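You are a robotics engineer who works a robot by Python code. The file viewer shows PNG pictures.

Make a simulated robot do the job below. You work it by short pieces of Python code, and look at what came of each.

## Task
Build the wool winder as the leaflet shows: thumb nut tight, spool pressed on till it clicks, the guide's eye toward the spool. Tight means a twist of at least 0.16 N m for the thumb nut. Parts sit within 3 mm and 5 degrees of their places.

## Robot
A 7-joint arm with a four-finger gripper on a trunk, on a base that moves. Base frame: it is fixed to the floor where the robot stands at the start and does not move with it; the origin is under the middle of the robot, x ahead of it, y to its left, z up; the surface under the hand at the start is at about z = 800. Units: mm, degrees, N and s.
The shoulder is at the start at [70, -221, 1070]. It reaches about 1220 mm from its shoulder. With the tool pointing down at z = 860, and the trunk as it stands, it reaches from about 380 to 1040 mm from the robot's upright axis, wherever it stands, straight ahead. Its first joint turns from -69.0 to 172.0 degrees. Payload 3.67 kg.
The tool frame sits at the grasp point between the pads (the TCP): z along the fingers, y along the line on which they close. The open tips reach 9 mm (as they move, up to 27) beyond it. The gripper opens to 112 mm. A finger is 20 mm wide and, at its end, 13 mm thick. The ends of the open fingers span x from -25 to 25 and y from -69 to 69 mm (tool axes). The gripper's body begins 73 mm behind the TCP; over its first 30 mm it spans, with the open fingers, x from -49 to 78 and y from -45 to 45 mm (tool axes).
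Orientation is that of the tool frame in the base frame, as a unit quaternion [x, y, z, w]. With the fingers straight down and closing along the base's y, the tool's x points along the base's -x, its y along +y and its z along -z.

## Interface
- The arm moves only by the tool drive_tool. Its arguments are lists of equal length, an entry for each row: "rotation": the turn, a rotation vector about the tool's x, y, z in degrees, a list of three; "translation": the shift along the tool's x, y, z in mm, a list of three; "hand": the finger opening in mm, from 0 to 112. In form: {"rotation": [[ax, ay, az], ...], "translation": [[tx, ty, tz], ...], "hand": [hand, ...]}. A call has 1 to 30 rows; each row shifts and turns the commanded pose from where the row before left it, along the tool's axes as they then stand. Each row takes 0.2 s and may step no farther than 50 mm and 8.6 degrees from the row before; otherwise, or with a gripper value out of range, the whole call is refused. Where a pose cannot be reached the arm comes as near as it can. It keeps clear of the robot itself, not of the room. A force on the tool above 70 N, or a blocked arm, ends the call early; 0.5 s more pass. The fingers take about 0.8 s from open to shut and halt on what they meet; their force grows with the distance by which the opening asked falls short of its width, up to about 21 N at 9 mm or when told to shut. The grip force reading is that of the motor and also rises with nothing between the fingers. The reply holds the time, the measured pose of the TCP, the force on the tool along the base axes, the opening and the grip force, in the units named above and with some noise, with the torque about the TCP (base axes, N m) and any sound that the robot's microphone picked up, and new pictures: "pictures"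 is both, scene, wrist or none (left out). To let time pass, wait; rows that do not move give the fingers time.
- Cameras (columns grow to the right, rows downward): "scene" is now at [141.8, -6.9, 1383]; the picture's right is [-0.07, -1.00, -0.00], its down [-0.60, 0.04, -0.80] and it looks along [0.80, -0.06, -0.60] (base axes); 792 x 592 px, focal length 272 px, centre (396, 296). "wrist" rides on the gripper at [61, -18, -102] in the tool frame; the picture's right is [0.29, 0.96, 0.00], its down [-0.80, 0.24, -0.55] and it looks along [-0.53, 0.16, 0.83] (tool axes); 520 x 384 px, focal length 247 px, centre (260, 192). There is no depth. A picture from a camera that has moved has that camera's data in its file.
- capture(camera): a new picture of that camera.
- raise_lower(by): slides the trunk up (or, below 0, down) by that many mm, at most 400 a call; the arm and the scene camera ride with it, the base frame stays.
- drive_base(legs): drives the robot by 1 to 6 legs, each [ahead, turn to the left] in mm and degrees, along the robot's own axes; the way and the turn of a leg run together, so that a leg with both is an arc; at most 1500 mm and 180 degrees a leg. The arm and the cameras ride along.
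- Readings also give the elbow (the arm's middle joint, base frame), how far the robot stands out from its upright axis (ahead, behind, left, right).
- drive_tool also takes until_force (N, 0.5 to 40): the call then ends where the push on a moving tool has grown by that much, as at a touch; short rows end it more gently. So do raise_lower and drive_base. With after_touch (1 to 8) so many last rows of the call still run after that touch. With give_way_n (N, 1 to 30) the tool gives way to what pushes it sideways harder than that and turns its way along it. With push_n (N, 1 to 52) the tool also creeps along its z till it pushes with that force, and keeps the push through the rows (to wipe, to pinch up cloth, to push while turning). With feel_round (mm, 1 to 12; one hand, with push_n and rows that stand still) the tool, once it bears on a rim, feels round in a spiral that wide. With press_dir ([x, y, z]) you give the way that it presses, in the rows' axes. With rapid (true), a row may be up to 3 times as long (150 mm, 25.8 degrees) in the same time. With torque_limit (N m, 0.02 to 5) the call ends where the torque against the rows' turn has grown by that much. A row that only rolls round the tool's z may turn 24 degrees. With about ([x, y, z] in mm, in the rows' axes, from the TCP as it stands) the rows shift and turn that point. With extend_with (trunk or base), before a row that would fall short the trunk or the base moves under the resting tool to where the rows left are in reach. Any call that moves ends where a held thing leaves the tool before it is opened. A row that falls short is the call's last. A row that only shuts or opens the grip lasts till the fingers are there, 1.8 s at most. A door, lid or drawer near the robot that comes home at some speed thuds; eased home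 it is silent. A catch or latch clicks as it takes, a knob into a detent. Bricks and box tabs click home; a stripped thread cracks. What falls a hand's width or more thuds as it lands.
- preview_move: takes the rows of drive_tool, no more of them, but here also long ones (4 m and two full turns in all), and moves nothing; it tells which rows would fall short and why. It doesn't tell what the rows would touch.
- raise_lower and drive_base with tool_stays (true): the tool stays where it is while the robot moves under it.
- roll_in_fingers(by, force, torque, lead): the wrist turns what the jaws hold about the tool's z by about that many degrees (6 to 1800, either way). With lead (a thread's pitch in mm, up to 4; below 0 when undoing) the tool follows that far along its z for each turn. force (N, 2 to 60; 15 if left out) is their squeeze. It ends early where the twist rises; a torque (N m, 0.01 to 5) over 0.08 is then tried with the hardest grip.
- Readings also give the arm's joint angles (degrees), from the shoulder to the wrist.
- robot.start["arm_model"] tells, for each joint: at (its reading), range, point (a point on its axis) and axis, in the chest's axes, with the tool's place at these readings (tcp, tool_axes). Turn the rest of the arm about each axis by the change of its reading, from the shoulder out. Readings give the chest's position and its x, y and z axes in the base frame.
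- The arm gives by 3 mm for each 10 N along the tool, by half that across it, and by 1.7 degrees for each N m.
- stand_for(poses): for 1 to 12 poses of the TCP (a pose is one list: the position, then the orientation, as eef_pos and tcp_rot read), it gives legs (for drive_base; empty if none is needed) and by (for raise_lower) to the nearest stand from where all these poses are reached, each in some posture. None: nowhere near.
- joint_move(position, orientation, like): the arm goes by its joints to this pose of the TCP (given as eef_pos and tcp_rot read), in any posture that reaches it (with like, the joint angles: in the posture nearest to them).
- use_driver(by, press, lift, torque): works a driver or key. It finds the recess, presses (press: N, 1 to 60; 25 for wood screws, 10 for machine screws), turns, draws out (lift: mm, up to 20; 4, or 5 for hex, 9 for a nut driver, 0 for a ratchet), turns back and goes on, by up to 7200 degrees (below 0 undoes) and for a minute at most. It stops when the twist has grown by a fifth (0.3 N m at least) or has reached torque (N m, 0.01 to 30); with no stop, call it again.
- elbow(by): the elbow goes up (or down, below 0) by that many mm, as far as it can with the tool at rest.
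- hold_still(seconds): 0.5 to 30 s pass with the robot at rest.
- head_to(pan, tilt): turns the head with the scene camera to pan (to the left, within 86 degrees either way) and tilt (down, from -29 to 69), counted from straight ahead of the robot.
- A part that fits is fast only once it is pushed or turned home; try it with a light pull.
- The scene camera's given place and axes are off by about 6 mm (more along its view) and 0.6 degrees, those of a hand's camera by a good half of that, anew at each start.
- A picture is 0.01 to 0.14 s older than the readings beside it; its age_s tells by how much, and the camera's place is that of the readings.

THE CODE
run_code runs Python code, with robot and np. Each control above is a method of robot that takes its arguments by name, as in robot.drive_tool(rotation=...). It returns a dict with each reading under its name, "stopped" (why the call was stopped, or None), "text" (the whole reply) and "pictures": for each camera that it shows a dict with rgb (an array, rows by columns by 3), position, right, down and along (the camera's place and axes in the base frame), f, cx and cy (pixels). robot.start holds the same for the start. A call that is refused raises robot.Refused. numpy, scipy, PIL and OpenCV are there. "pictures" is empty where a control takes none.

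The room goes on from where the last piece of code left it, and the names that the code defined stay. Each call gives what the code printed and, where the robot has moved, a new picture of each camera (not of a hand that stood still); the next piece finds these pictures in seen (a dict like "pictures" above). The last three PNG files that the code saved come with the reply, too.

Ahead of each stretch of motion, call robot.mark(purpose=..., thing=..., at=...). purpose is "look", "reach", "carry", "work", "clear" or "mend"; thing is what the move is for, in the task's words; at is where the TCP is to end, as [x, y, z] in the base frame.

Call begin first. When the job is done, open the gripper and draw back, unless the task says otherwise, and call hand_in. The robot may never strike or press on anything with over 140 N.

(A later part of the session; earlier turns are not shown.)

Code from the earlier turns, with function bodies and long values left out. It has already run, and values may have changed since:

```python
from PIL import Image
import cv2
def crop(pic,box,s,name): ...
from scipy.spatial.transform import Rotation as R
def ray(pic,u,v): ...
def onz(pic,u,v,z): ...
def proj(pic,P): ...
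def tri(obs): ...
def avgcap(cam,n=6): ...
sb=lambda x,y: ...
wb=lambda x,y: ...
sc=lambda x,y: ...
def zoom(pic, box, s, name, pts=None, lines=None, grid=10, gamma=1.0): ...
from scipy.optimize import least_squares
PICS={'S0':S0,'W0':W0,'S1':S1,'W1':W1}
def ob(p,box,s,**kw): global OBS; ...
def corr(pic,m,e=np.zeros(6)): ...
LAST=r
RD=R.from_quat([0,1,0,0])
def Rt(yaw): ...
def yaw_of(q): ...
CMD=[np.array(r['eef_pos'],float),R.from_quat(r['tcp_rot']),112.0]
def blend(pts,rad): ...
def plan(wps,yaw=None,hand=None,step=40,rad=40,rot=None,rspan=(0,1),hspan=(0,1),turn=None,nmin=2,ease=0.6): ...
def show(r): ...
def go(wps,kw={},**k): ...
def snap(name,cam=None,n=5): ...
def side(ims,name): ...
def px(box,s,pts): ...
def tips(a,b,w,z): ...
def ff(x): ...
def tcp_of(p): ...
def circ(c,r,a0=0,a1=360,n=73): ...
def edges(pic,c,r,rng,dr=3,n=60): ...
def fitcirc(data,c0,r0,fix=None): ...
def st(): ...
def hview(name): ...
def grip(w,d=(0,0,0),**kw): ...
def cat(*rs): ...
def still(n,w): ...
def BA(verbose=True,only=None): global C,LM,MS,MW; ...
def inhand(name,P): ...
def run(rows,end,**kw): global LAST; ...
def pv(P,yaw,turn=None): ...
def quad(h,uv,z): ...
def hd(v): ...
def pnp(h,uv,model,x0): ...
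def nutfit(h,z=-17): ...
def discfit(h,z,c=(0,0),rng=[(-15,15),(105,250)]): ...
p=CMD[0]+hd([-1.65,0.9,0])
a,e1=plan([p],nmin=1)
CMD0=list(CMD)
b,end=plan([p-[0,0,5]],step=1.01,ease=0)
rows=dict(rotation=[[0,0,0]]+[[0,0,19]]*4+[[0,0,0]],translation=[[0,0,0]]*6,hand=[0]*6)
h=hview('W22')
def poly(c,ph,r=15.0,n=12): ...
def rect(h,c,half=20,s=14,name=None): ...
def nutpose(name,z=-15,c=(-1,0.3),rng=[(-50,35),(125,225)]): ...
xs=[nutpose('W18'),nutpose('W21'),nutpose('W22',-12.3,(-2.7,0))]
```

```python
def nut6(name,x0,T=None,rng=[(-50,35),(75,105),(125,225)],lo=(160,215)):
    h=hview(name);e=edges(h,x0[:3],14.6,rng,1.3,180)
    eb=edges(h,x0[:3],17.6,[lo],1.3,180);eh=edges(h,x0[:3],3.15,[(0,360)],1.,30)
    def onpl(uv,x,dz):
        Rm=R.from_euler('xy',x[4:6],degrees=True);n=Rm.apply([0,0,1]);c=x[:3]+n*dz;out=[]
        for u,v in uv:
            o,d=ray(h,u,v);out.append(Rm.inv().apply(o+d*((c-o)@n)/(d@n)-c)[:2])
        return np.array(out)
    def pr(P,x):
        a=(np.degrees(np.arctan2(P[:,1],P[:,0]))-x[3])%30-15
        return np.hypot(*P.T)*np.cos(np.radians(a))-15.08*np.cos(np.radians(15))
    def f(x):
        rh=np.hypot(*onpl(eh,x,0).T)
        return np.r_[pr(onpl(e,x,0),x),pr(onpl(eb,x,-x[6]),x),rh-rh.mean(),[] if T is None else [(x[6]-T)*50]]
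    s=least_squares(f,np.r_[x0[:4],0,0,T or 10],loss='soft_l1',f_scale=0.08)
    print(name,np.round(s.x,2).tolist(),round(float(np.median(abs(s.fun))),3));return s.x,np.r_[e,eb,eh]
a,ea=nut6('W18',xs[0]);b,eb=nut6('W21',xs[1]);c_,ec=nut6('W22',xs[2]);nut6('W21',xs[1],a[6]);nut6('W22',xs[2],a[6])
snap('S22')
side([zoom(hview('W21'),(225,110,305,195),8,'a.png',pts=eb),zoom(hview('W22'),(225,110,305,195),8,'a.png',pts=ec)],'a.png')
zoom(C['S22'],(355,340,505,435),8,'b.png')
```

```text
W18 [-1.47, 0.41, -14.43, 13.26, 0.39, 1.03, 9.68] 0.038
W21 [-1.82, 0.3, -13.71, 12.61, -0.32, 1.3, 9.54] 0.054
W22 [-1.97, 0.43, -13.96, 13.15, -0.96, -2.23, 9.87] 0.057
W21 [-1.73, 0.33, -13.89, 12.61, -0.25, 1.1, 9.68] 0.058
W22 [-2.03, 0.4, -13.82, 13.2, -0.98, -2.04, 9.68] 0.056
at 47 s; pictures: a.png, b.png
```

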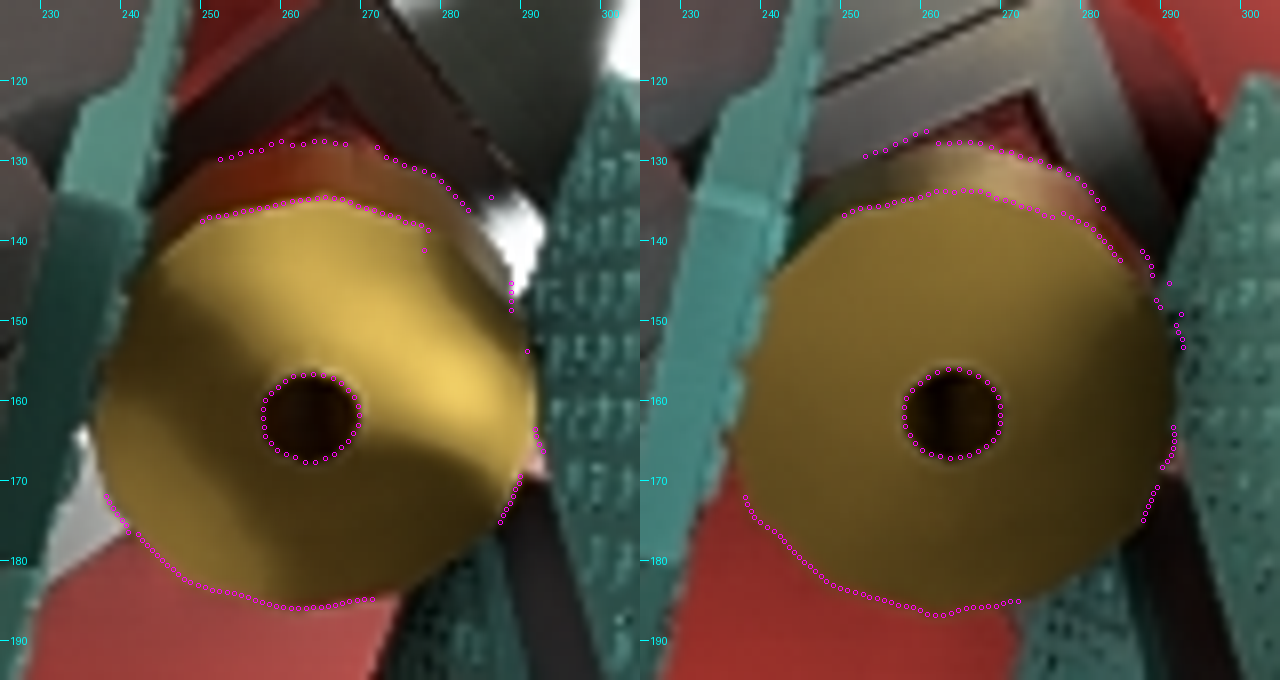

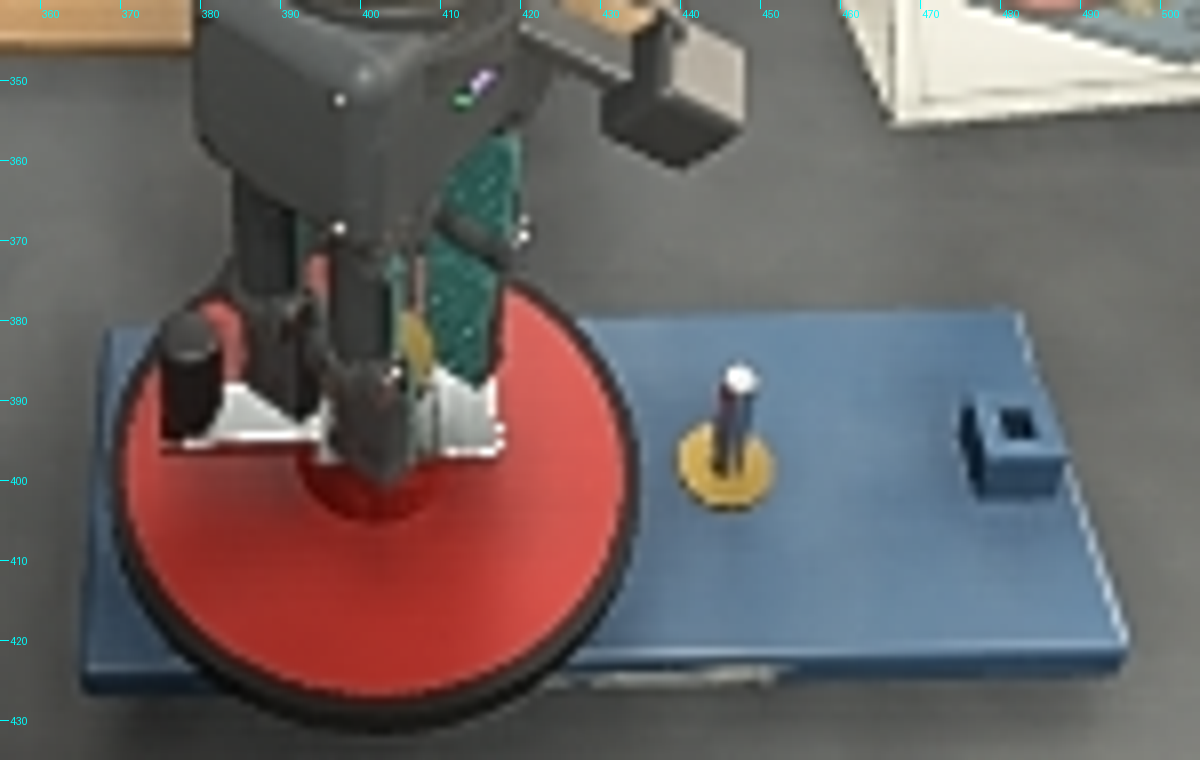

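```python
def mv(v,n=1,w=None,roll=0):
    # v in the hand frame (z up)
    w=CMD[2] if w is None else w
    return dict(rotation=[[0,0,roll/n]]*n,translation=[[-v[0]/n,v[1]/n,-v[2]/n]]*n,hand=[w]*n)
def chain(rows):
    p,Rr=CMD[0].copy(),CMD[1]
    for t,q in zip(rows['translation'],rows['rotation']):
        p=p+Rr.apply(t);Rr=Rr*R.from_rotvec(np.radians(q))
    return [p,Rr,float(rows['hand'][-1])]
def do(*rs,**kw):
    rows=cat(*rs);return run(rows,chain(rows),**kw)
r=do(mv([0,0.3,1.7],2),still(3,0));st()
snap('W23');h=hview('W23');nut6('W23',xs[2],9.68);cw,e=discfit(h,-58)
```

```text
t 47.6 pos [715.7, -42.7, 889.8] ypr [45.79, 0.43, 0.44] F [-0.3, 3.7, -1.4] T [0.08, -0.01, -0.03] w 28.1 ff 20.9 
  q [140.3, 21.2, 41.9, 131.7, -61.1, -45.8, 32.1] stopped None
  > mean force: [0.56, 4.31, -1.43]
  > joints allow a turn about the tool's z of: [210.0, -210.0]
cam tcp [714.7 -42.5 889.2] [45.87, 0.34, 0.31] cmd [714.4 -41.6 889.7]
W23 [-2.02, 0.42, -13.87, 13.08, -0.93, -2.23, 9.68] 0.057
disc ([-1.85, 0.2, -57.98, 68.04], 0.06) 59
at 48 s; pictures: scene, wrist
```

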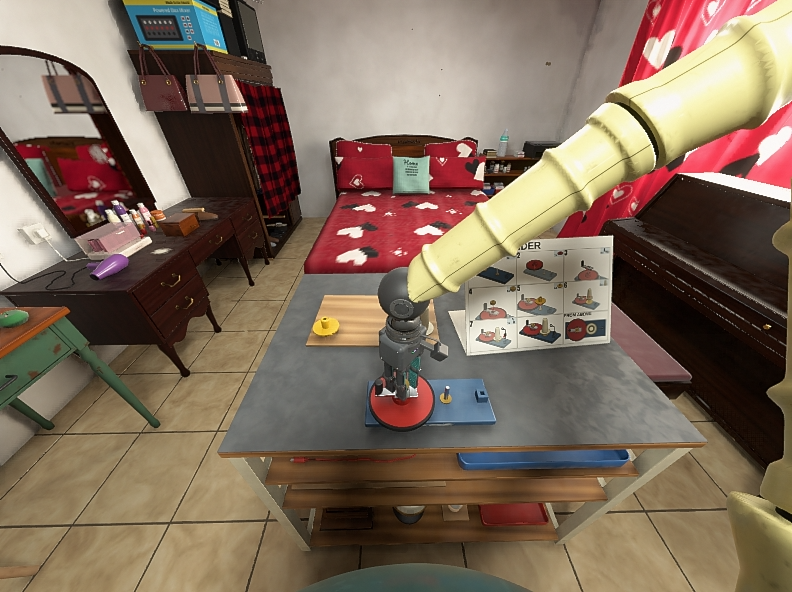

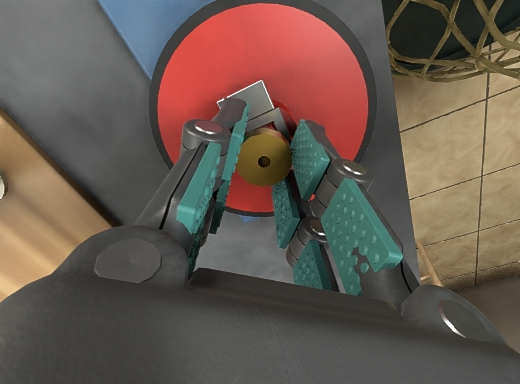

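```python
a,e1=plan([CMD[0]+[0.1,0.9,-1.0]],nmin=1); CMD0=list(CMD); CMD[:]=e1; CMD[2]=37.
b,end=plan([CMD[0]+[-0.9,-0.7,0]],yaw=125,hand=37); CMD[:]=CMD0
r=run(cat(a,still(1,37),b,still(1,37)),end);st()
snap('W24');h=hview('W24');x=nutpose('W24',-14,(-1,0));x6,e=nut6('W24',x,9.68);cw,e2=discfit(h,-57)
zoom(h,(190,85,340,230),6,'a.png',pts=e)
```

```text
t 50.8 pos [714.9, -42.6, 889.3] ypr [125.33, -0.15, -0.21] F [0.3, 0.3, 0.9] T [-0.05, 0.0, -0.03] w 36.8 ff 0.0 
  q [131.0, 28.7, 52.2, 131.8, -70.3, -57.4, -40.1] stopped None
  > joints allow a turn about the tool's z of: [290.0, -130.0]
cam tcp [716.1 -42.5 888. ] [125.33, -0.14, -0.28] cmd [713.6 -41.4 888.7]
W24 nut [0.93, 0.48, -17.07, 25.09] med 0.094 world phase 0.4
W24 [1.02, 0.34, -17.32, 23.82, -2.27, 0.04, 9.68] 0.086
disc ([0.87, 0.21, -56.61, 68.04], 0.07) 59
at 51 s; pictures: scene, wrist, a.png
```

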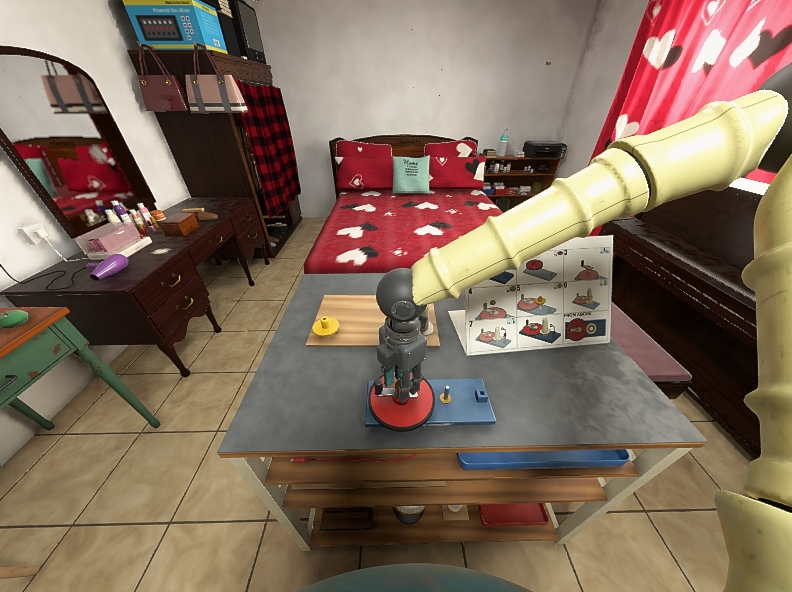

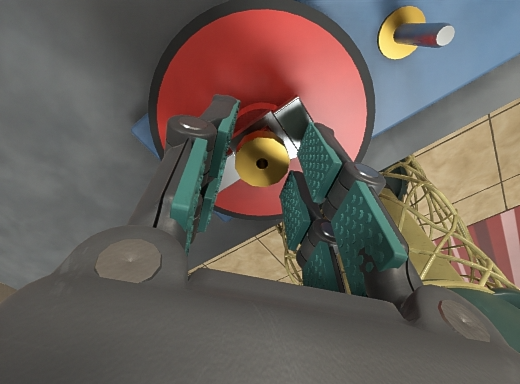

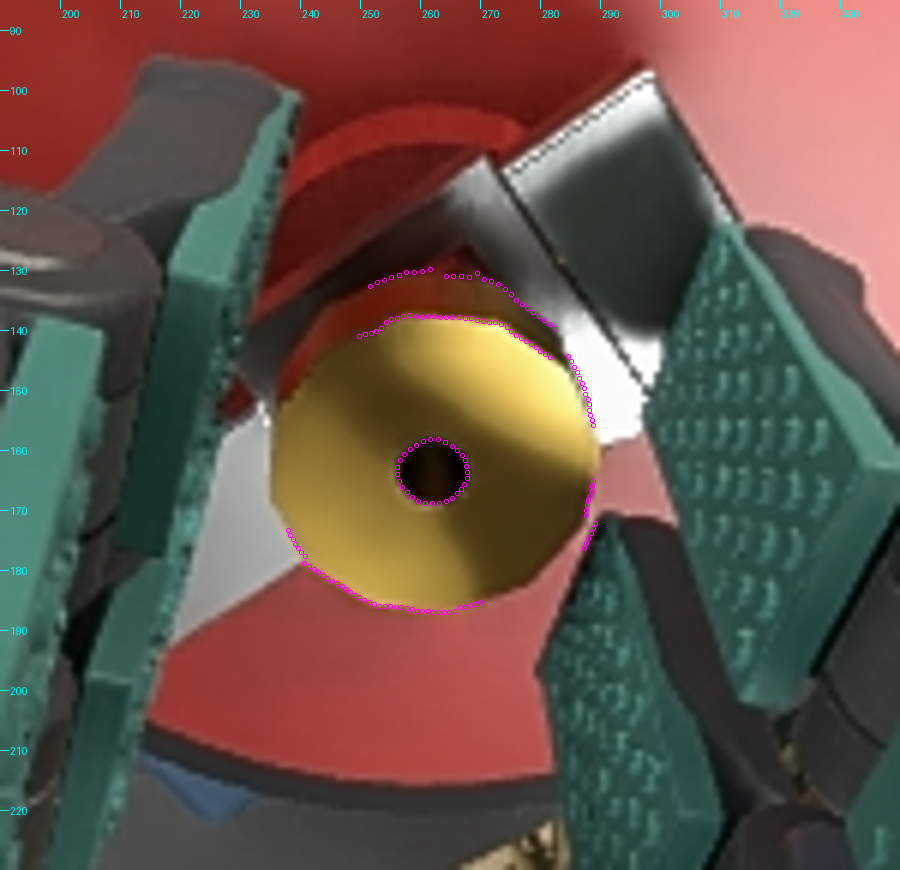

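```python
def nutstate(name,zd):
    h=hview(name);cw,e2=discfit(h,zd)
    g=h['rgb'].astype(float).sum(2);u0,v0=proj(h,[cw[0],cw[1],cw[2]+38])
    e=edges(h,[cw[0],cw[1],cw[2]+38],3.1,[(0,360)],2.6,30);b=fitcirc([(h,e)],cw+[0,0,38],3.1,{2:cw[2]+38})[0]
    e=edges(h,b[:3],3.1,[(0,360)],1.,30);b=fitcirc([(h,e)],b[:3],3.1,{2:cw[2]+38})[0]
    o=h['position'];d=np.array(b[:3])-o;t=((cw-o)[:2]@d[:2])/(d[:2]@d[:2]);P=o+d*t
    print('nut top above disc',round(P[2]-cw[2],2),'at',P,'r',b[3]);x=nutpose(name,P[2],P[:2]);return cw,P,x
nutstate('W24',-57)
rows=cat(mv([1.0,0.3,0],1,33),still(1,21),mv([0,0,0],4,21,80),still(1,36),mv([0,0,0],4,36,-80),still(1,21),mv([0,0,0],4,21,80),still(2,21))
r=do(mv([1.0,0.3,0],1,33),still(1,21))
r=do(mv([0,0,0],4,21,80),still(2,21),push_n=2.5,torque_limit=0.12);st()
snap('W25');nutstate('W25',-56)
zoom(hview('W25'),(190,85,340,230),6,'a.png')
```

```text
disc ([0.87, 0.21, -56.61, 68.04], 0.07) 59
nut top above disc 39.62 at [  0.9   0.2 -17. ] r 3.16
W24 nut [0.92, 0.48, -17.03, 25.25] med 0.09 world phase 0.6
t 51.5 pos [714.4, -41.1, 888.9] ypr [124.72, -0.1, -0.31] F [0.3, -1.1, 0.5] T [-0.06, 0.02, -0.05] w 26.0 ff 10.1 
  q [131.1, 28.6, 52.2, 131.8, -70.2, -57.3, -39.4] stopped None
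  > joints allow a turn about the tool's z of: [290.0, -140.0]
t 53.1 pos [714.8, -41.3, 888.8] ypr [44.77, -0.15, -0.06] F [0.1, -0.9, 2.7] T [0.0, 0.01, 0.01] w 26.0 ff 9.7 
  q [142.4, 18.5, 39.6, 131.9, -59.0, -42.9, 31.8] stopped None
  > mean force: [-0.41, 0.12, 2.19]
  > joints allow a turn about the tool's z of: [200.0, -220.0]
cam tcp [712.4 -41.3 886.5] [44.79, -0.09, 0.0] cmd [712.6 -41.8 887.7]
disc ([-1.28, -0.25, -55.95, 68.04], 0.05) 58
nut top above disc 41.54 at [ -1.2  -0.5 -14.4] r 3.13
W25 nut [0.32, 0.11, -17.79, 28.86] med 0.083 world phase 13.6
at 53 s; pictures: scene, wrist, a.png
```

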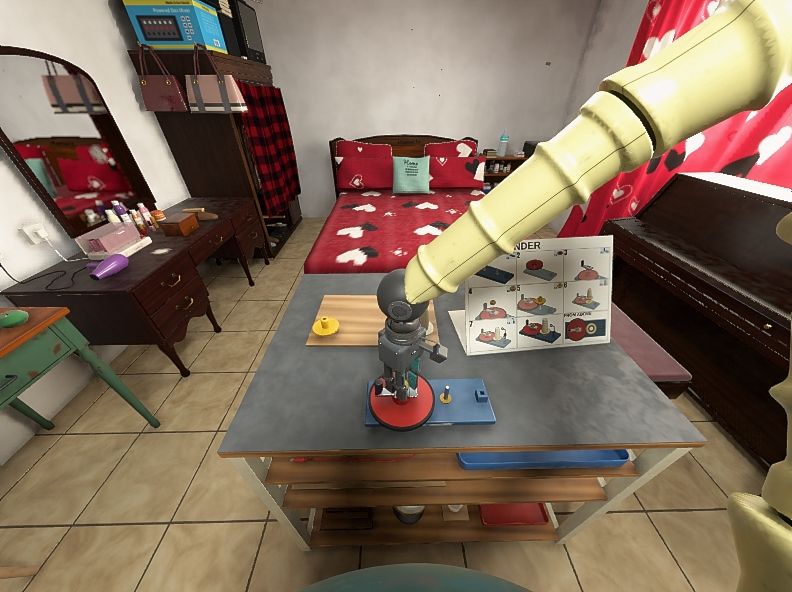

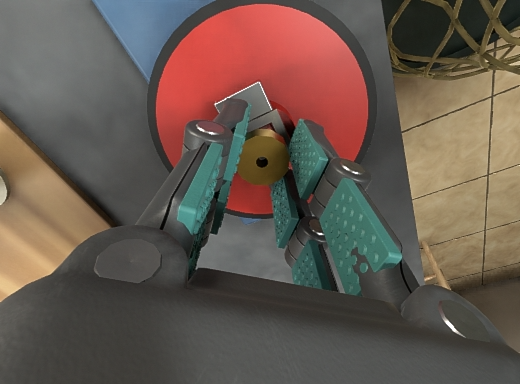

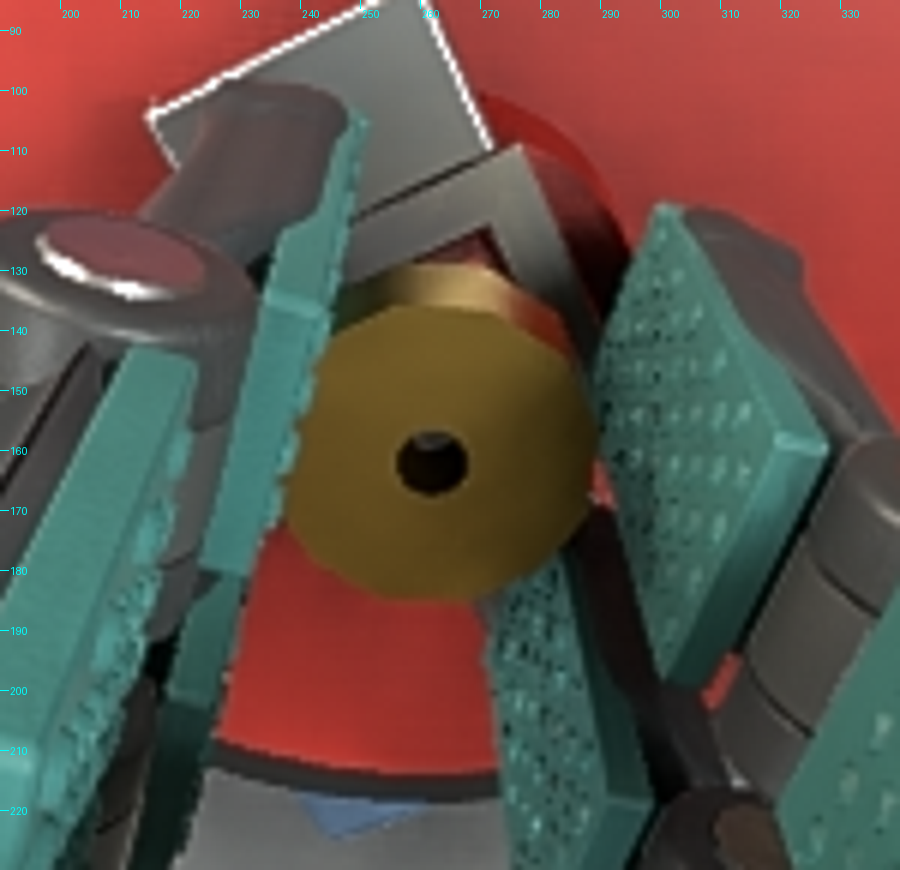

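```python
def stroke(dn=0.9,up=0.6,a=82,w=21): return cat(still(1,35),mv([0,0,up],4,35,-a),still(1,w),mv([0,0,-dn],4,w,a))
CMD[0]=np.array([713.5,-41.3,887.2])
r=do(stroke(),stroke(),stroke(),torque_limit=0.12);st()
snap('W26');nutstate('W26',-55)
zoom(hview('W26'),(190,85,340,230),6,'a.png')
```

```text
t 62.0 pos [713.3, -40.5, 885.6] ypr [44.77, -0.34, -0.23] F [-1.6, 1.9, 1.2] T [-0.01, 0.03, -0.01] w 26.4 ff 9.5 
  q [141.6, 19.0, 40.2, 132.0, -60.6, -43.7, 33.0] stopped None
  > joints allow a turn about the tool's z of: [200.0, -220.0]
cam tcp [713.6 -40.3 885. ] [45.0, -0.31, -0.29] cmd [713.5 -41.3 886.3]
disc ([-1.55, 0.07, -53.55, 68.04], 0.05) 59
nut top above disc 40.64 at [ -1.4  -0.5 -12.9] r 3.17
W26 nut [-0.28, 0.1, -15.5, 7.34] med 0.121 world phase 22.1
at 62 s; pictures: scene, wrist, a.png
```

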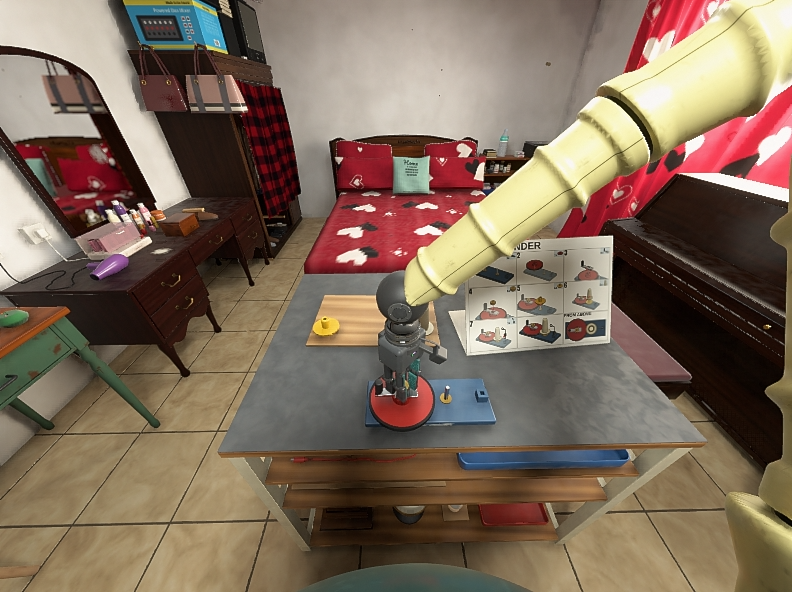

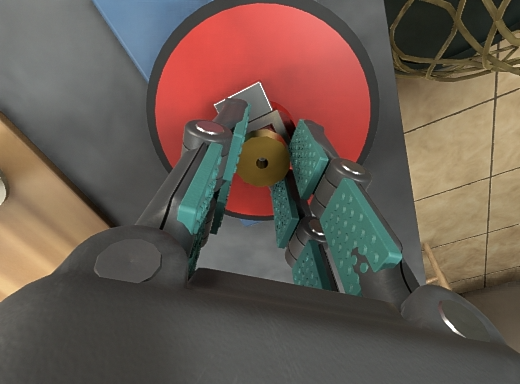

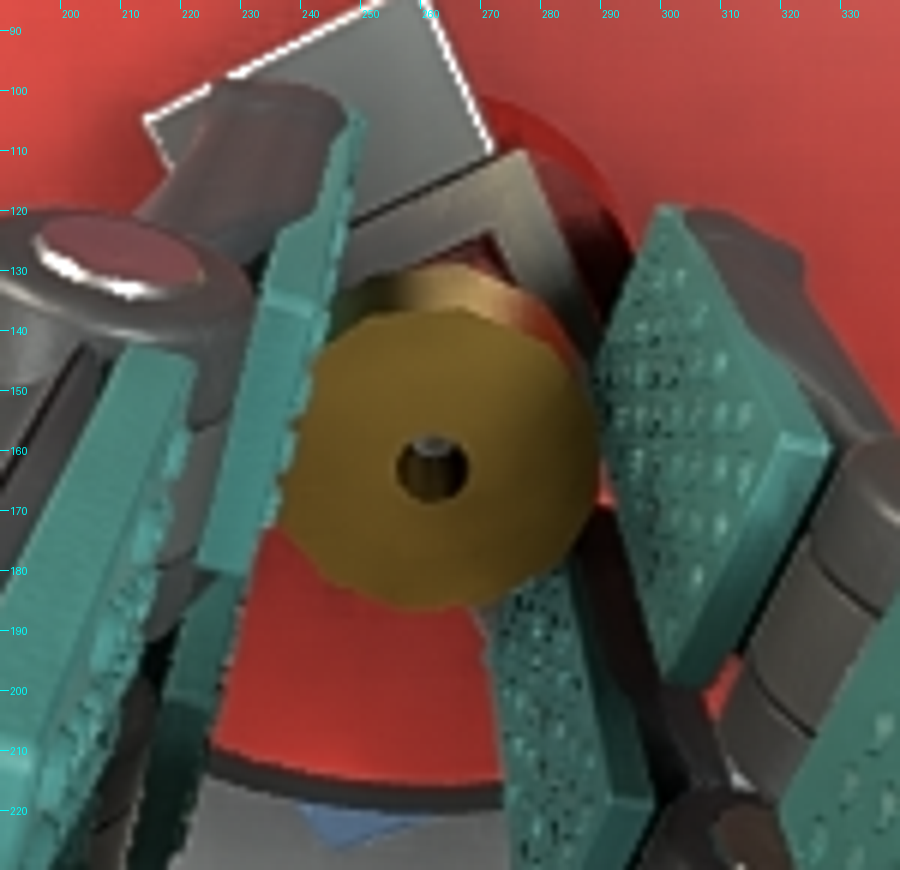

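```python
for i in range(2):
    s1=stroke(0.7,0.5)
    if i==0: s1=cat(still(1,35),mv([0,0.3,0.5],4,35,-82),still(1,21),mv([0,0,-0.7],4,21,82))
    r=do(s1,stroke(0.7,0.5),stroke(0.7,0.5),torque_limit=0.12)
    if r['stopped'] or abs(r['wrist_torque'][2])>0.08: break
st();snap('W27');nutstate('W27',-53)
zoom(hview('W27'),(190,85,340,230),6,'a.png')
```

```text
t 71.1 pos [713.4, -41.1, 884.3] ypr [44.56, -0.09, -0.21] F [-2.0, -1.7, 1.1] T [-0.09, -0.04, -0.02] w 27.7 ff 12.5 
  q [140.7, 19.7, 40.9, 131.9, -61.2, -44.6, 33.7] stopped None
  > joints allow a turn about the tool's z of: [210.0, -220.0]
t 79.8 pos [715.2, -41.4, 883.5] ypr [44.67, 0.02, -0.26] F [-0.6, 3.1, 0.8] T [0.04, -0.02, 0.04] w 26.2 ff 10.5 
  q [140.0, 20.5, 41.7, 131.9, -62.2, -45.6, 34.4] stopped None
  > joints allow a turn about the tool's z of: [210.0, -220.0]
cam tcp [713.7 -41.2 882. ] [44.73, -0.02, -0.34] cmd [713.2 -41.2 885.1]
disc ([-1.12, -0.06, -51.32, 68.04], 0.05) 58
nut top above disc 38.89 at [ -1.   -0.4 -12.4] r 3.13
W27 nut [-0.24, 0.1, -14.09, 3.8] med 0.094 world phase 18.5
at 80 s; pictures: scene, wrist, a.png
```

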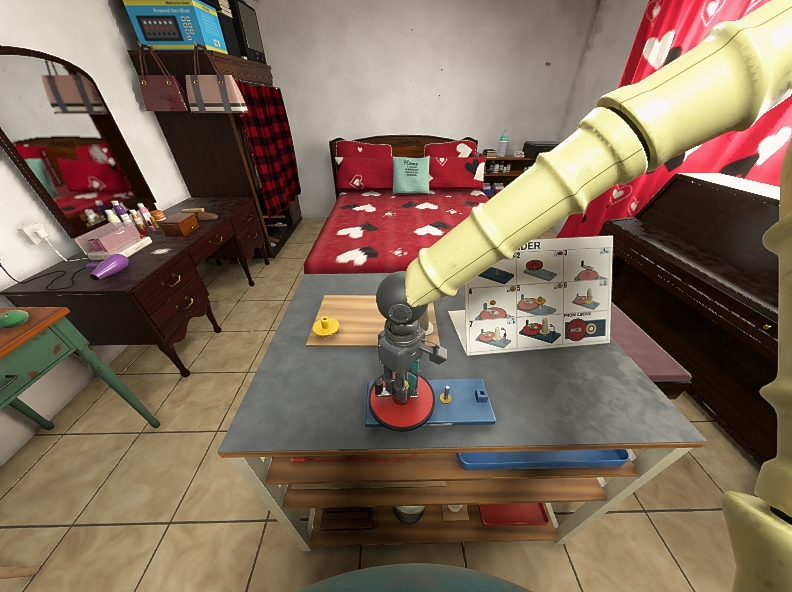

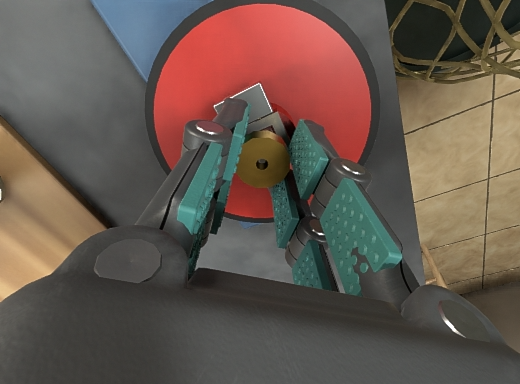

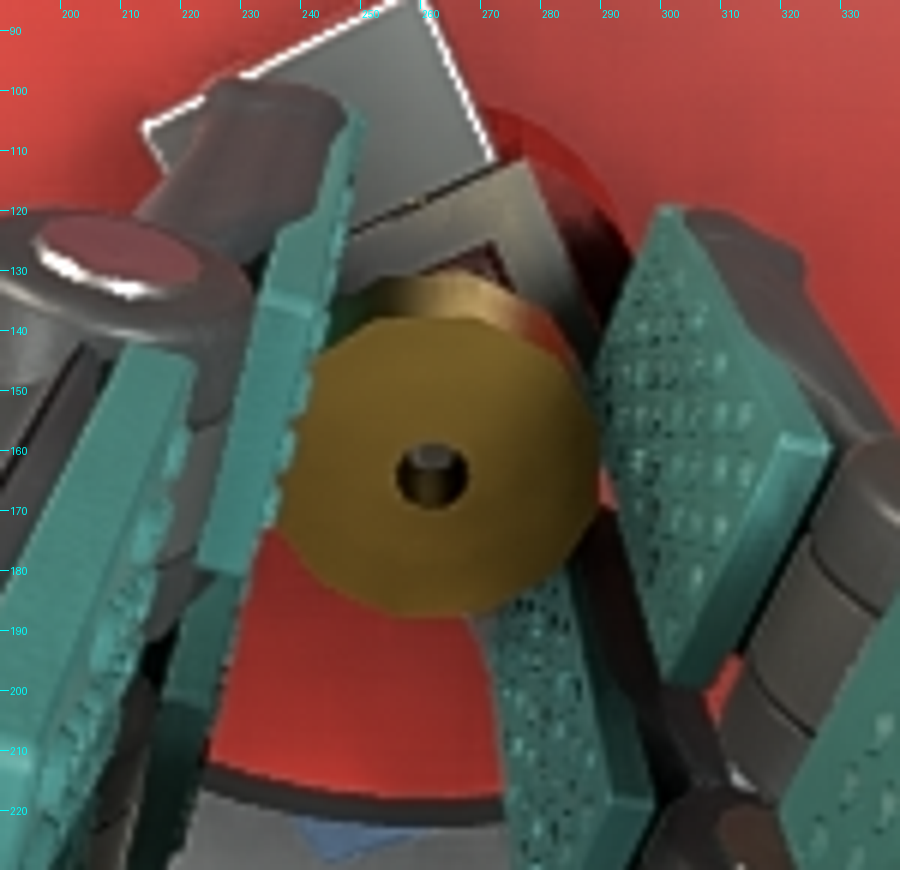

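```python
CMD[0]=np.array([713.3,-41.3,883.])
for i in range(2):
    s1=cat(still(1,35),mv([0.15,0.15,1.0 if i==0 else 0.7],4,35,-82),still(1,21),mv([0,0,-0.4],4,21,82))
    r=do(s1,stroke(0.4,0.4),stroke(0.4,0.4),torque_limit=0.12)
    if r['stopped'] or abs(r['wrist_torque'][2])>0.08: break
st();snap('W28');nutstate('W28',-52)
zoom(hview('W28'),(190,85,340,230),6,'a.png')
```

```text
t 88.8 pos [715.1, -41.6, 883.6] ypr [44.77, 0.11, -0.04] F [-5.3, -0.2, -0.1] T [-0.02, 0.04, 0.05] w 27.6 ff 14.1 
  q [139.5, 21.1, 42.2, 131.8, -62.6, -46.1, 34.6] stopped None
  > joints allow a turn about the tool's z of: [210.0, -220.0]
t 98.7 pos [714.5, -42.8, 884.2] ypr [44.67, -0.17, 0.19] F [-3.7, 4.1, 0.7] T [0.04, 0.09, 0.05] w 26.6 ff 11.3 
  q [139.1, 21.8, 42.8, 131.9, -63.3, -46.7, 35.1] stopped None
  > joints allow a turn about the tool's z of: [210.0, -220.0]
cam tcp [712.9 -41.6 882. ] [44.79, -0.11, 0.11] cmd [713.1 -41.  883.9]
disc ([-0.9, -0.08, -52.17, 68.04], 0.04) 59
nut top above disc 37.73 at [ -0.8  -0.4 -14.4] r 3.11
W28 nut [0.25, 0.01, -16.63, 11.08] med 0.095 world phase 25.7
at 99 s; pictures: scene, wrist, a.png
```

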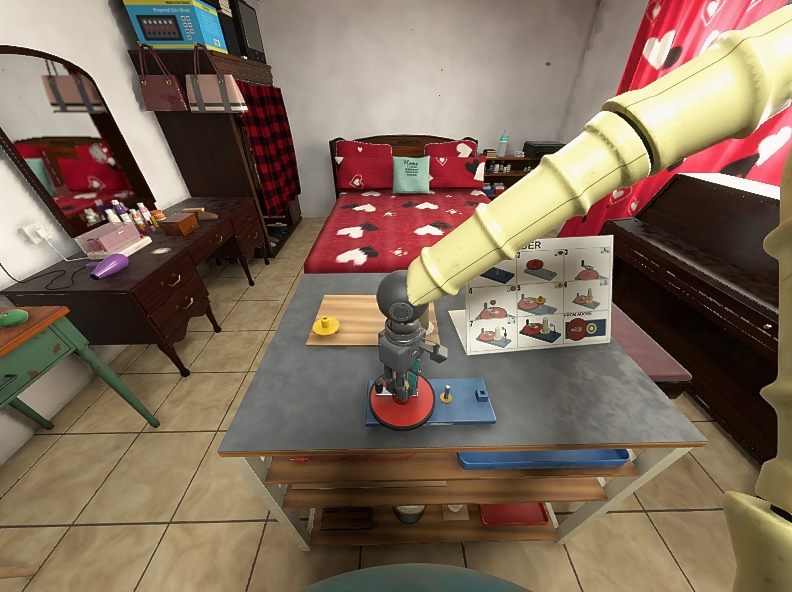

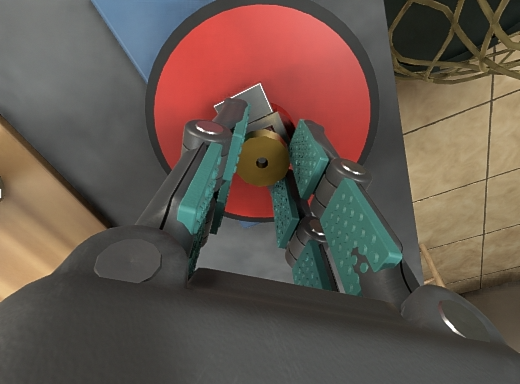

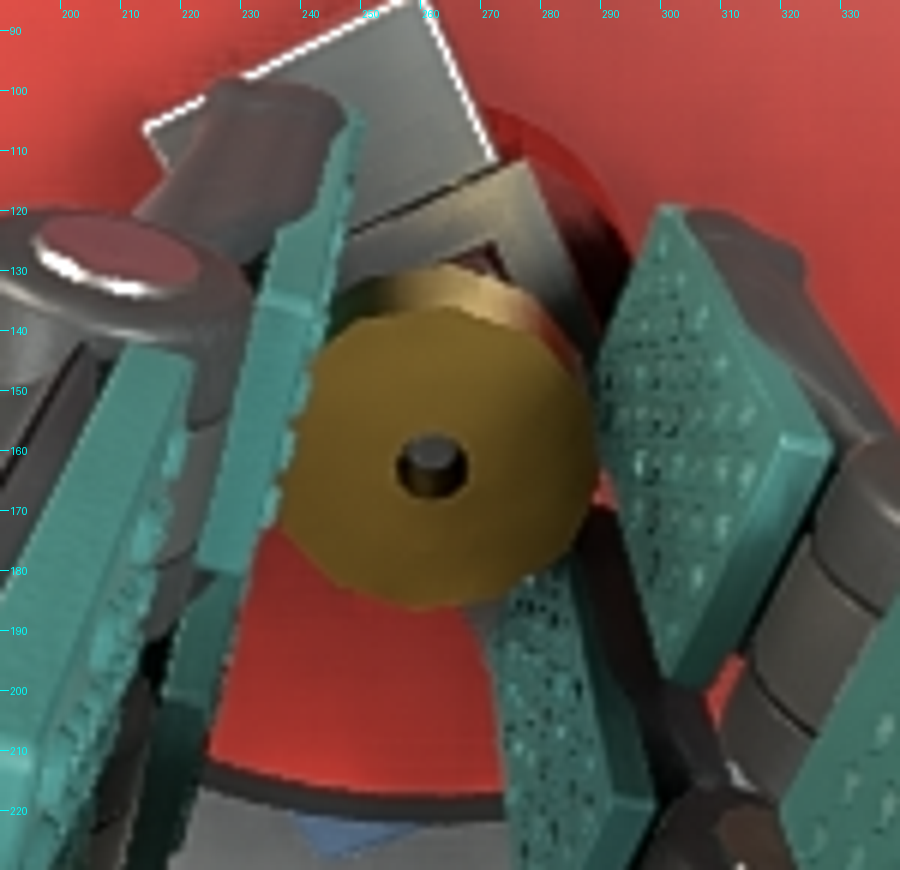

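```python
for i in range(2):
    F=(CMD[1]*RD.inv()).inv().apply(LAST['contact_force'])*0.09
    s1=cat(still(1,35),mv([F[0],F[1],0.4],4,35,-82),still(1,21),mv([0,0,-0.4],4,21,82))
    r=do(s1,stroke(0.4,0.4),stroke(0.4,0.4),torque_limit=0.12)
    if r['stopped'] or abs(r['wrist_torque'][2])>0.09: break
st();snap('W29');nutstate('W29',-52)
zoom(hview('W29'),(190,85,340,230),6,'a.png')
```

```text
t 108.0 pos [714.3, -42.9, 884.6] ypr [74.47, -0.36, 0.28] F [1.5, -2.0, -1.0] T [0.01, -0.01, -0.08] w 25.6 ff 9.4 
  q [135.5, 25.3, 47.0, 132.1, -67.2, -51.3, 8.5] stopped stopped in row 30: the torque grew by the amount asked; the commanded pose is now the measured one
  > joints allow a turn about the tool's z of: [240.0, -190.0]
  > stopped in row 30: the torque grew by the amount asked; the commanded pose is now the measured one
cam tcp [711.8 -41.7 884.3] [74.51, -0.21, 0.32] cmd [712.1 -42.8 884.4]
disc ([-1.16, 0.05, -52.74, 68.04], 0.05) 56
nut top above disc 37.86 at [ -1.   -0.5 -14.9] r 3.09
W29 nut [0.48, 0.13, -17.85, 16.67] med 0.09 world phase 1.1
at 108 s; pictures: scene, wrist, a.png
```

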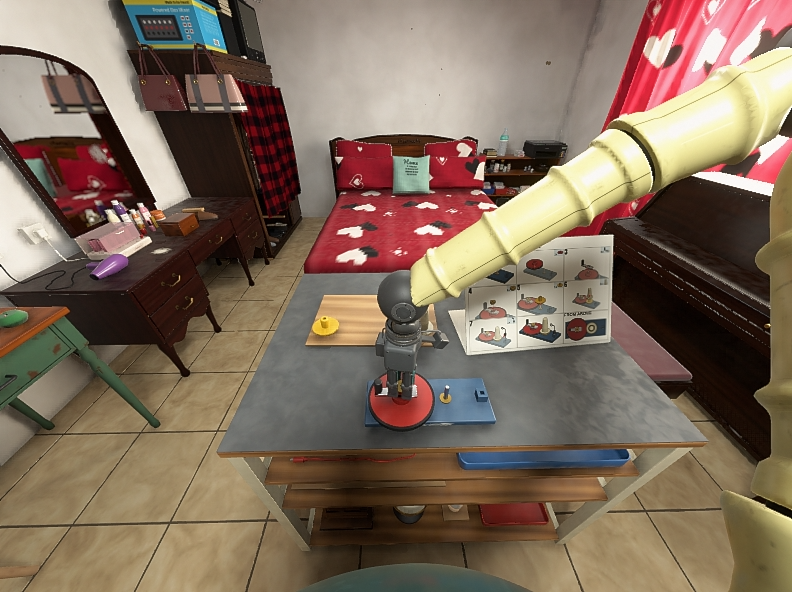

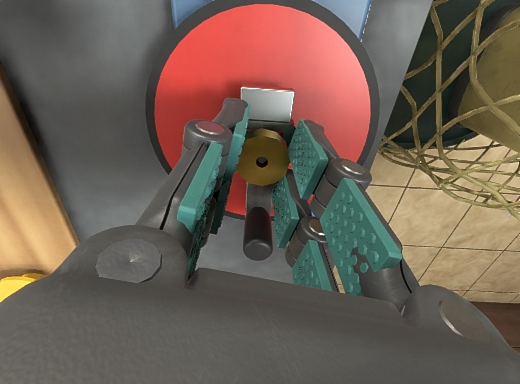

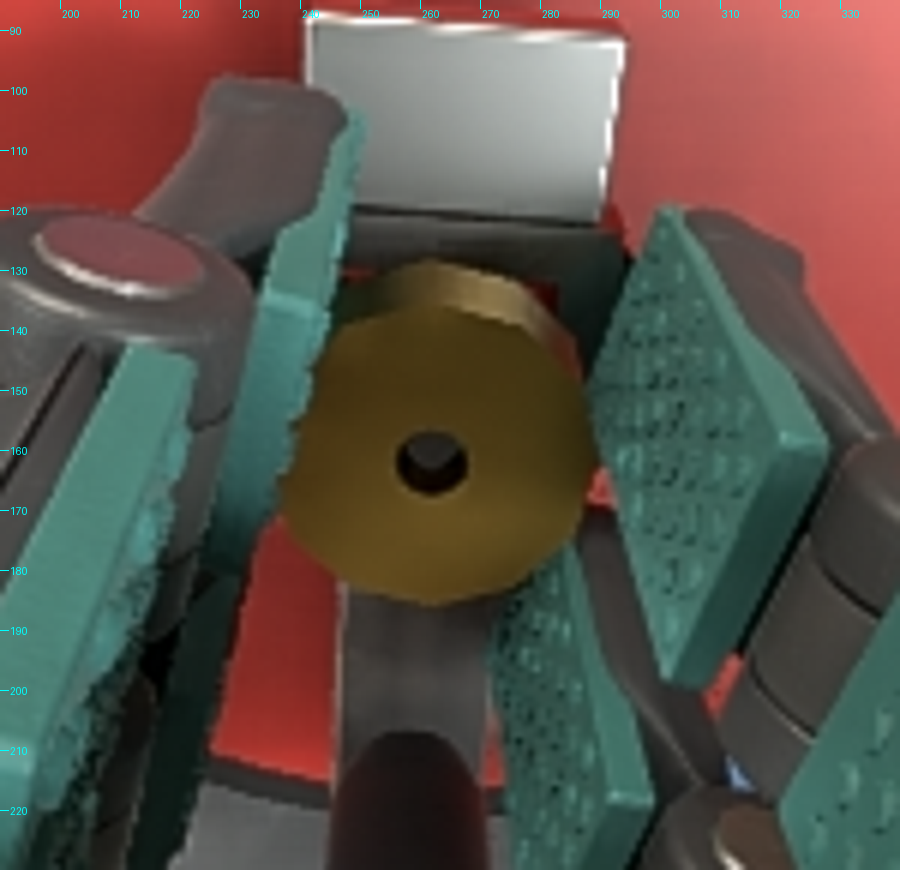

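```python
r=do(still(2,0))
t0=r['wrist_torque'][2]
r=do(mv([0,0,-0.3],10,0,29),torque_limit=float(np.clip(0.25-t0,0.2,0.33)));st()
snap('W30');nutstate('W30',-52)
zoom(hview('W30'),(190,85,340,230),6,'a.png')
```

```text
t 108.7 pos [714.4, -42.8, 884.6] ypr [74.89, -0.25, 0.05] F [-1.0, -1.8, 0.3] T [-0.05, 0.02, -0.05] w 25.6 ff 19.9 
  q [135.4, 25.3, 47.0, 132.0, -67.2, -51.4, 8.1] stopped None
  > mean force: [-0.48, -1.48, 0.41]
  > joints allow a turn about the tool's z of: [240.0, -190.0]
t 109.7 pos [714.4, -42.6, 884.5] ypr [71.45, -0.09, 0.07] F [-0.2, -0.1, 0.3] T [0.01, 0.01, -0.11] w 25.6 ff 20.1 
  q [135.7, 25.0, 46.7, 132.0, -66.9, -51.1, 11.3] stopped stopped in row 3: the torque grew by the amount asked; the commanded pose is now the measured one
  > joints allow a turn about the tool's z of: [230.0, -190.0]
  > stopped in row 3: the torque grew by the amount asked; the commanded pose is now the measured one
cam tcp [713.  -41.7 883.9] [71.44, -0.17, 0.05] cmd [712.7 -42.6 884.2]
disc ([-1.14, 0.01, -52.51, 68.04], 0.05) 59
nut top above disc 37.26 at [ -1.   -0.5 -15.2] r 2.96
W30 nut [0.06, 0.08, -17.37, 18.49] med 0.07 world phase 29.9
at 110 s; pictures: scene, wrist, a.png
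```

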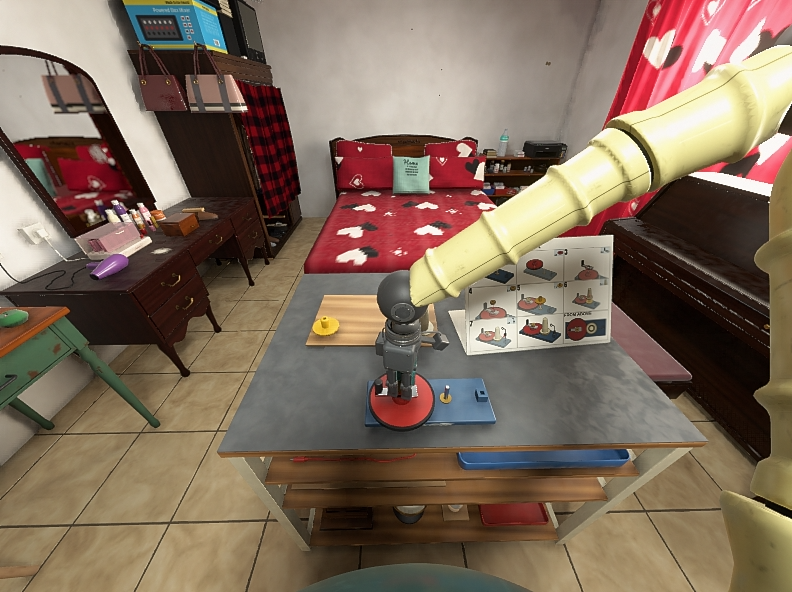

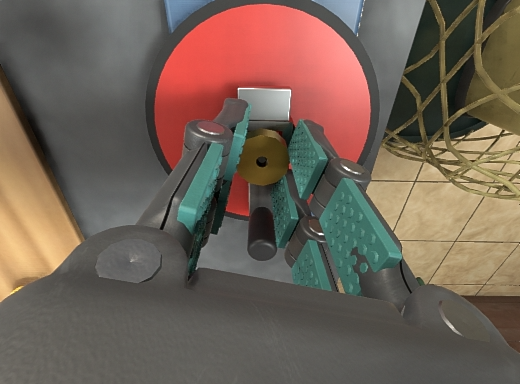

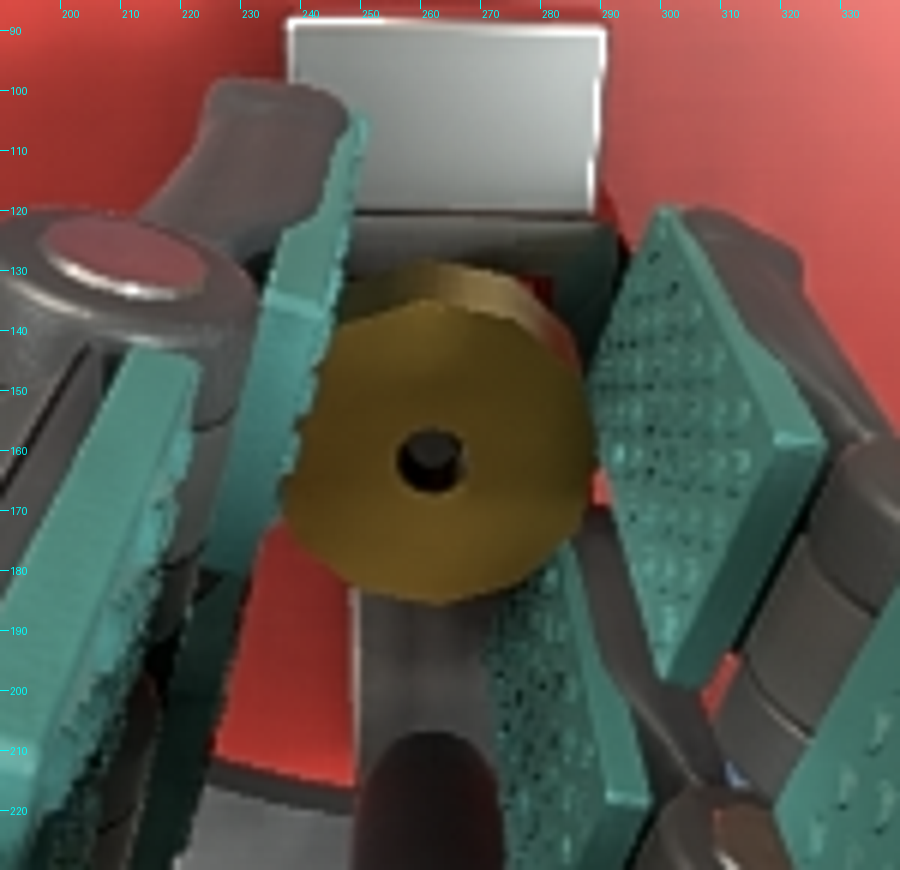

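```python
r=do(mv([0,0,0],3,0,1.5),still(2,0))
if r['wrist_torque'][2]<0.2: r=do(mv([0,0,0],2,0,1.0),still(2,0))
snap('W31');nutstate('W31',-52)
```

```text
t 110.8 pos [714.4, -42.7, 884.5] ypr [70.78, -0.28, 0.2] F [3.7, 1.0, 0.2] T [0.0, -0.05, 0.26] w 25.6 ff 20.3 
  q [135.8, 24.9, 46.6, 132.1, -66.9, -50.9, 12.0] stopped None
  > mean force: [2.92, 0.4, 0.92]
  > joints allow a turn about the tool's z of: [230.0, -190.0]
disc ([-1.16, 0.05, -52.5, 68.04], 0.05) 56
nut top above disc 37.33 at [ -1.   -0.4 -15.2] r 3.06
W31 nut [0.01, 0.07, -17.25, 18.36] med 0.089 world phase 29.1
at 111 s; pictures: scene, wrist
```

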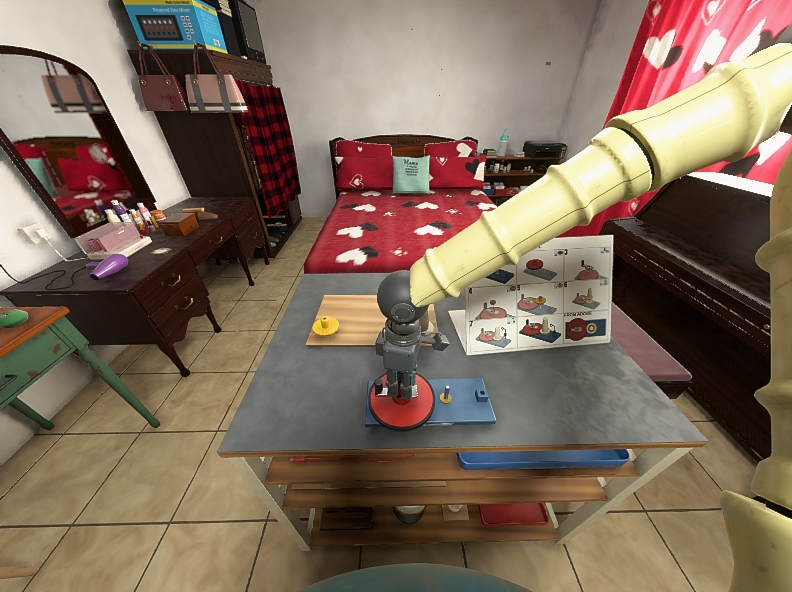

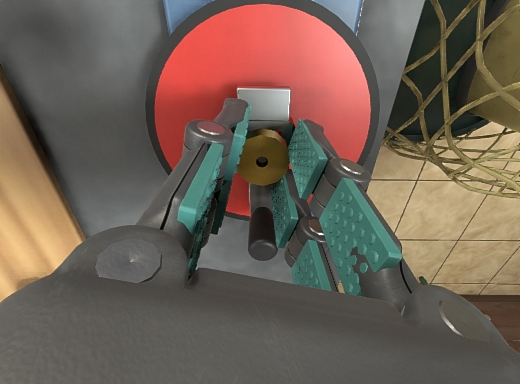

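```python
robot.mark(purpose="clear",thing="thumb nut",at=[713,-42,940])
r=do(still(1,38));t,Rr=st()
snap('W32');nutstate('W32',-52)
CMD[0]=np.array([712.7,-42.3,884.2]);CMD[1]=R.from_quat([Rr.as_quat(),r['tcp_rot']]).mean()
robot.mark(purpose="reach",thing="yellow spool wheel",at=[966,158.3,854])
p=CMD[0]
def gos(wps,kw={},n=1,**k):
    rows,end=plan(wps,**k);rows=cat(rows,still(n,end[2]));t=robot.preview_move(**rows)['text'];print(t,len(rows['hand']))
    assert t.startswith('every');return run(rows,end,**kw)
r=gos([[p[0],p[1],960],[965.6,158.3,950],[965.6,158.3,888]],yaw=-3,hand=44,step=46,rad=42,rspan=(0.25,0.92),hspan=(0.3,0.4),ease=0.9);st()
snap('W33');h=hview('W33');snap('S33')
def yelfit(h,zt,c=(0,0),rng=[(130,230),(-20,15)]):
    e=edges(h,[c[0],c[1],zt],5.35,[(0,360)],3.5,40);a=fitcirc([(h,e)],[0,0,zt],5.3,{2:zt})
    e=edges(h,a[0][:3],5.35,[(0,360)],1,40);a=fitcirc([(h,e)],[0,0,zt],5.3,{2:zt})
    e2=edges(h,[a[0][0],a[0][1],zt-28.6],38.3,rng,2.5,120);b=fitcirc([(h,e2)],[0,0,zt-28.6],38.3,{2:zt-28.6});print('hole',a,'flange',b);return np.r_[e,e2]
e=yelfit(h,-37)
zoom(h,(170,40,370,230),5,'a.png',pts=e)
zoom(C['S33'],(355,360,505,435),8,'b.png')
```

```text
t 111.4 pos [712.4, -41.4, 884.8] ypr [70.46, -0.35, 0.1] F [-0.3, 0.2, -0.5] T [-0.01, 0.01, -0.03] w 38.2 ff 0.0 
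  q [135.9, 24.9, 46.5, 132.2, -66.9, -50.8, 12.4] stopped None
  > mean force: [1.21, 0.14, 0.35]
  > joints allow a turn about the tool's z of: [230.0, -190.0]
cam tcp [712.8 -41.7 884.3] [70.45, -0.27, 0.08] cmd [712.7 -42.6 884.2]
disc ([-0.53, -0.88, -52.45, 68.04], 0.06) 59
nut top above disc 37.54 at [ -0.4  -1.4 -14.9] r 3.07
W32 nut [0.73, -0.84, -17.15, 18.23] med 0.081 world phase 28.7
every row is in reach 16
t 115.1 pos [966.5, 158.7, 889.7] ypr [-3.21, 0.24, -0.22] F [0.4, -0.6, 0.0] T [0.0, -0.02, 0.02] w 43.8 ff 0.0 
  q [126.4, -3.4, 42.7, 84.2, -38.5, -56.7, 57.7] stopped None
  > joints allow a turn about the tool's z of: [100.0, -240.0]
cam tcp [966.5 158.7 888.6] [-3.15, 0.23, -0.14] cmd [965.6 158.3 888. ]
hole ([1.09, -0.23, -37.0, 5.3], 0.03) flange ([1.24, -0.39, -65.6, 38.17], 0.07)
at 115 s; pictures: scene, wrist, a.png, b.png
```

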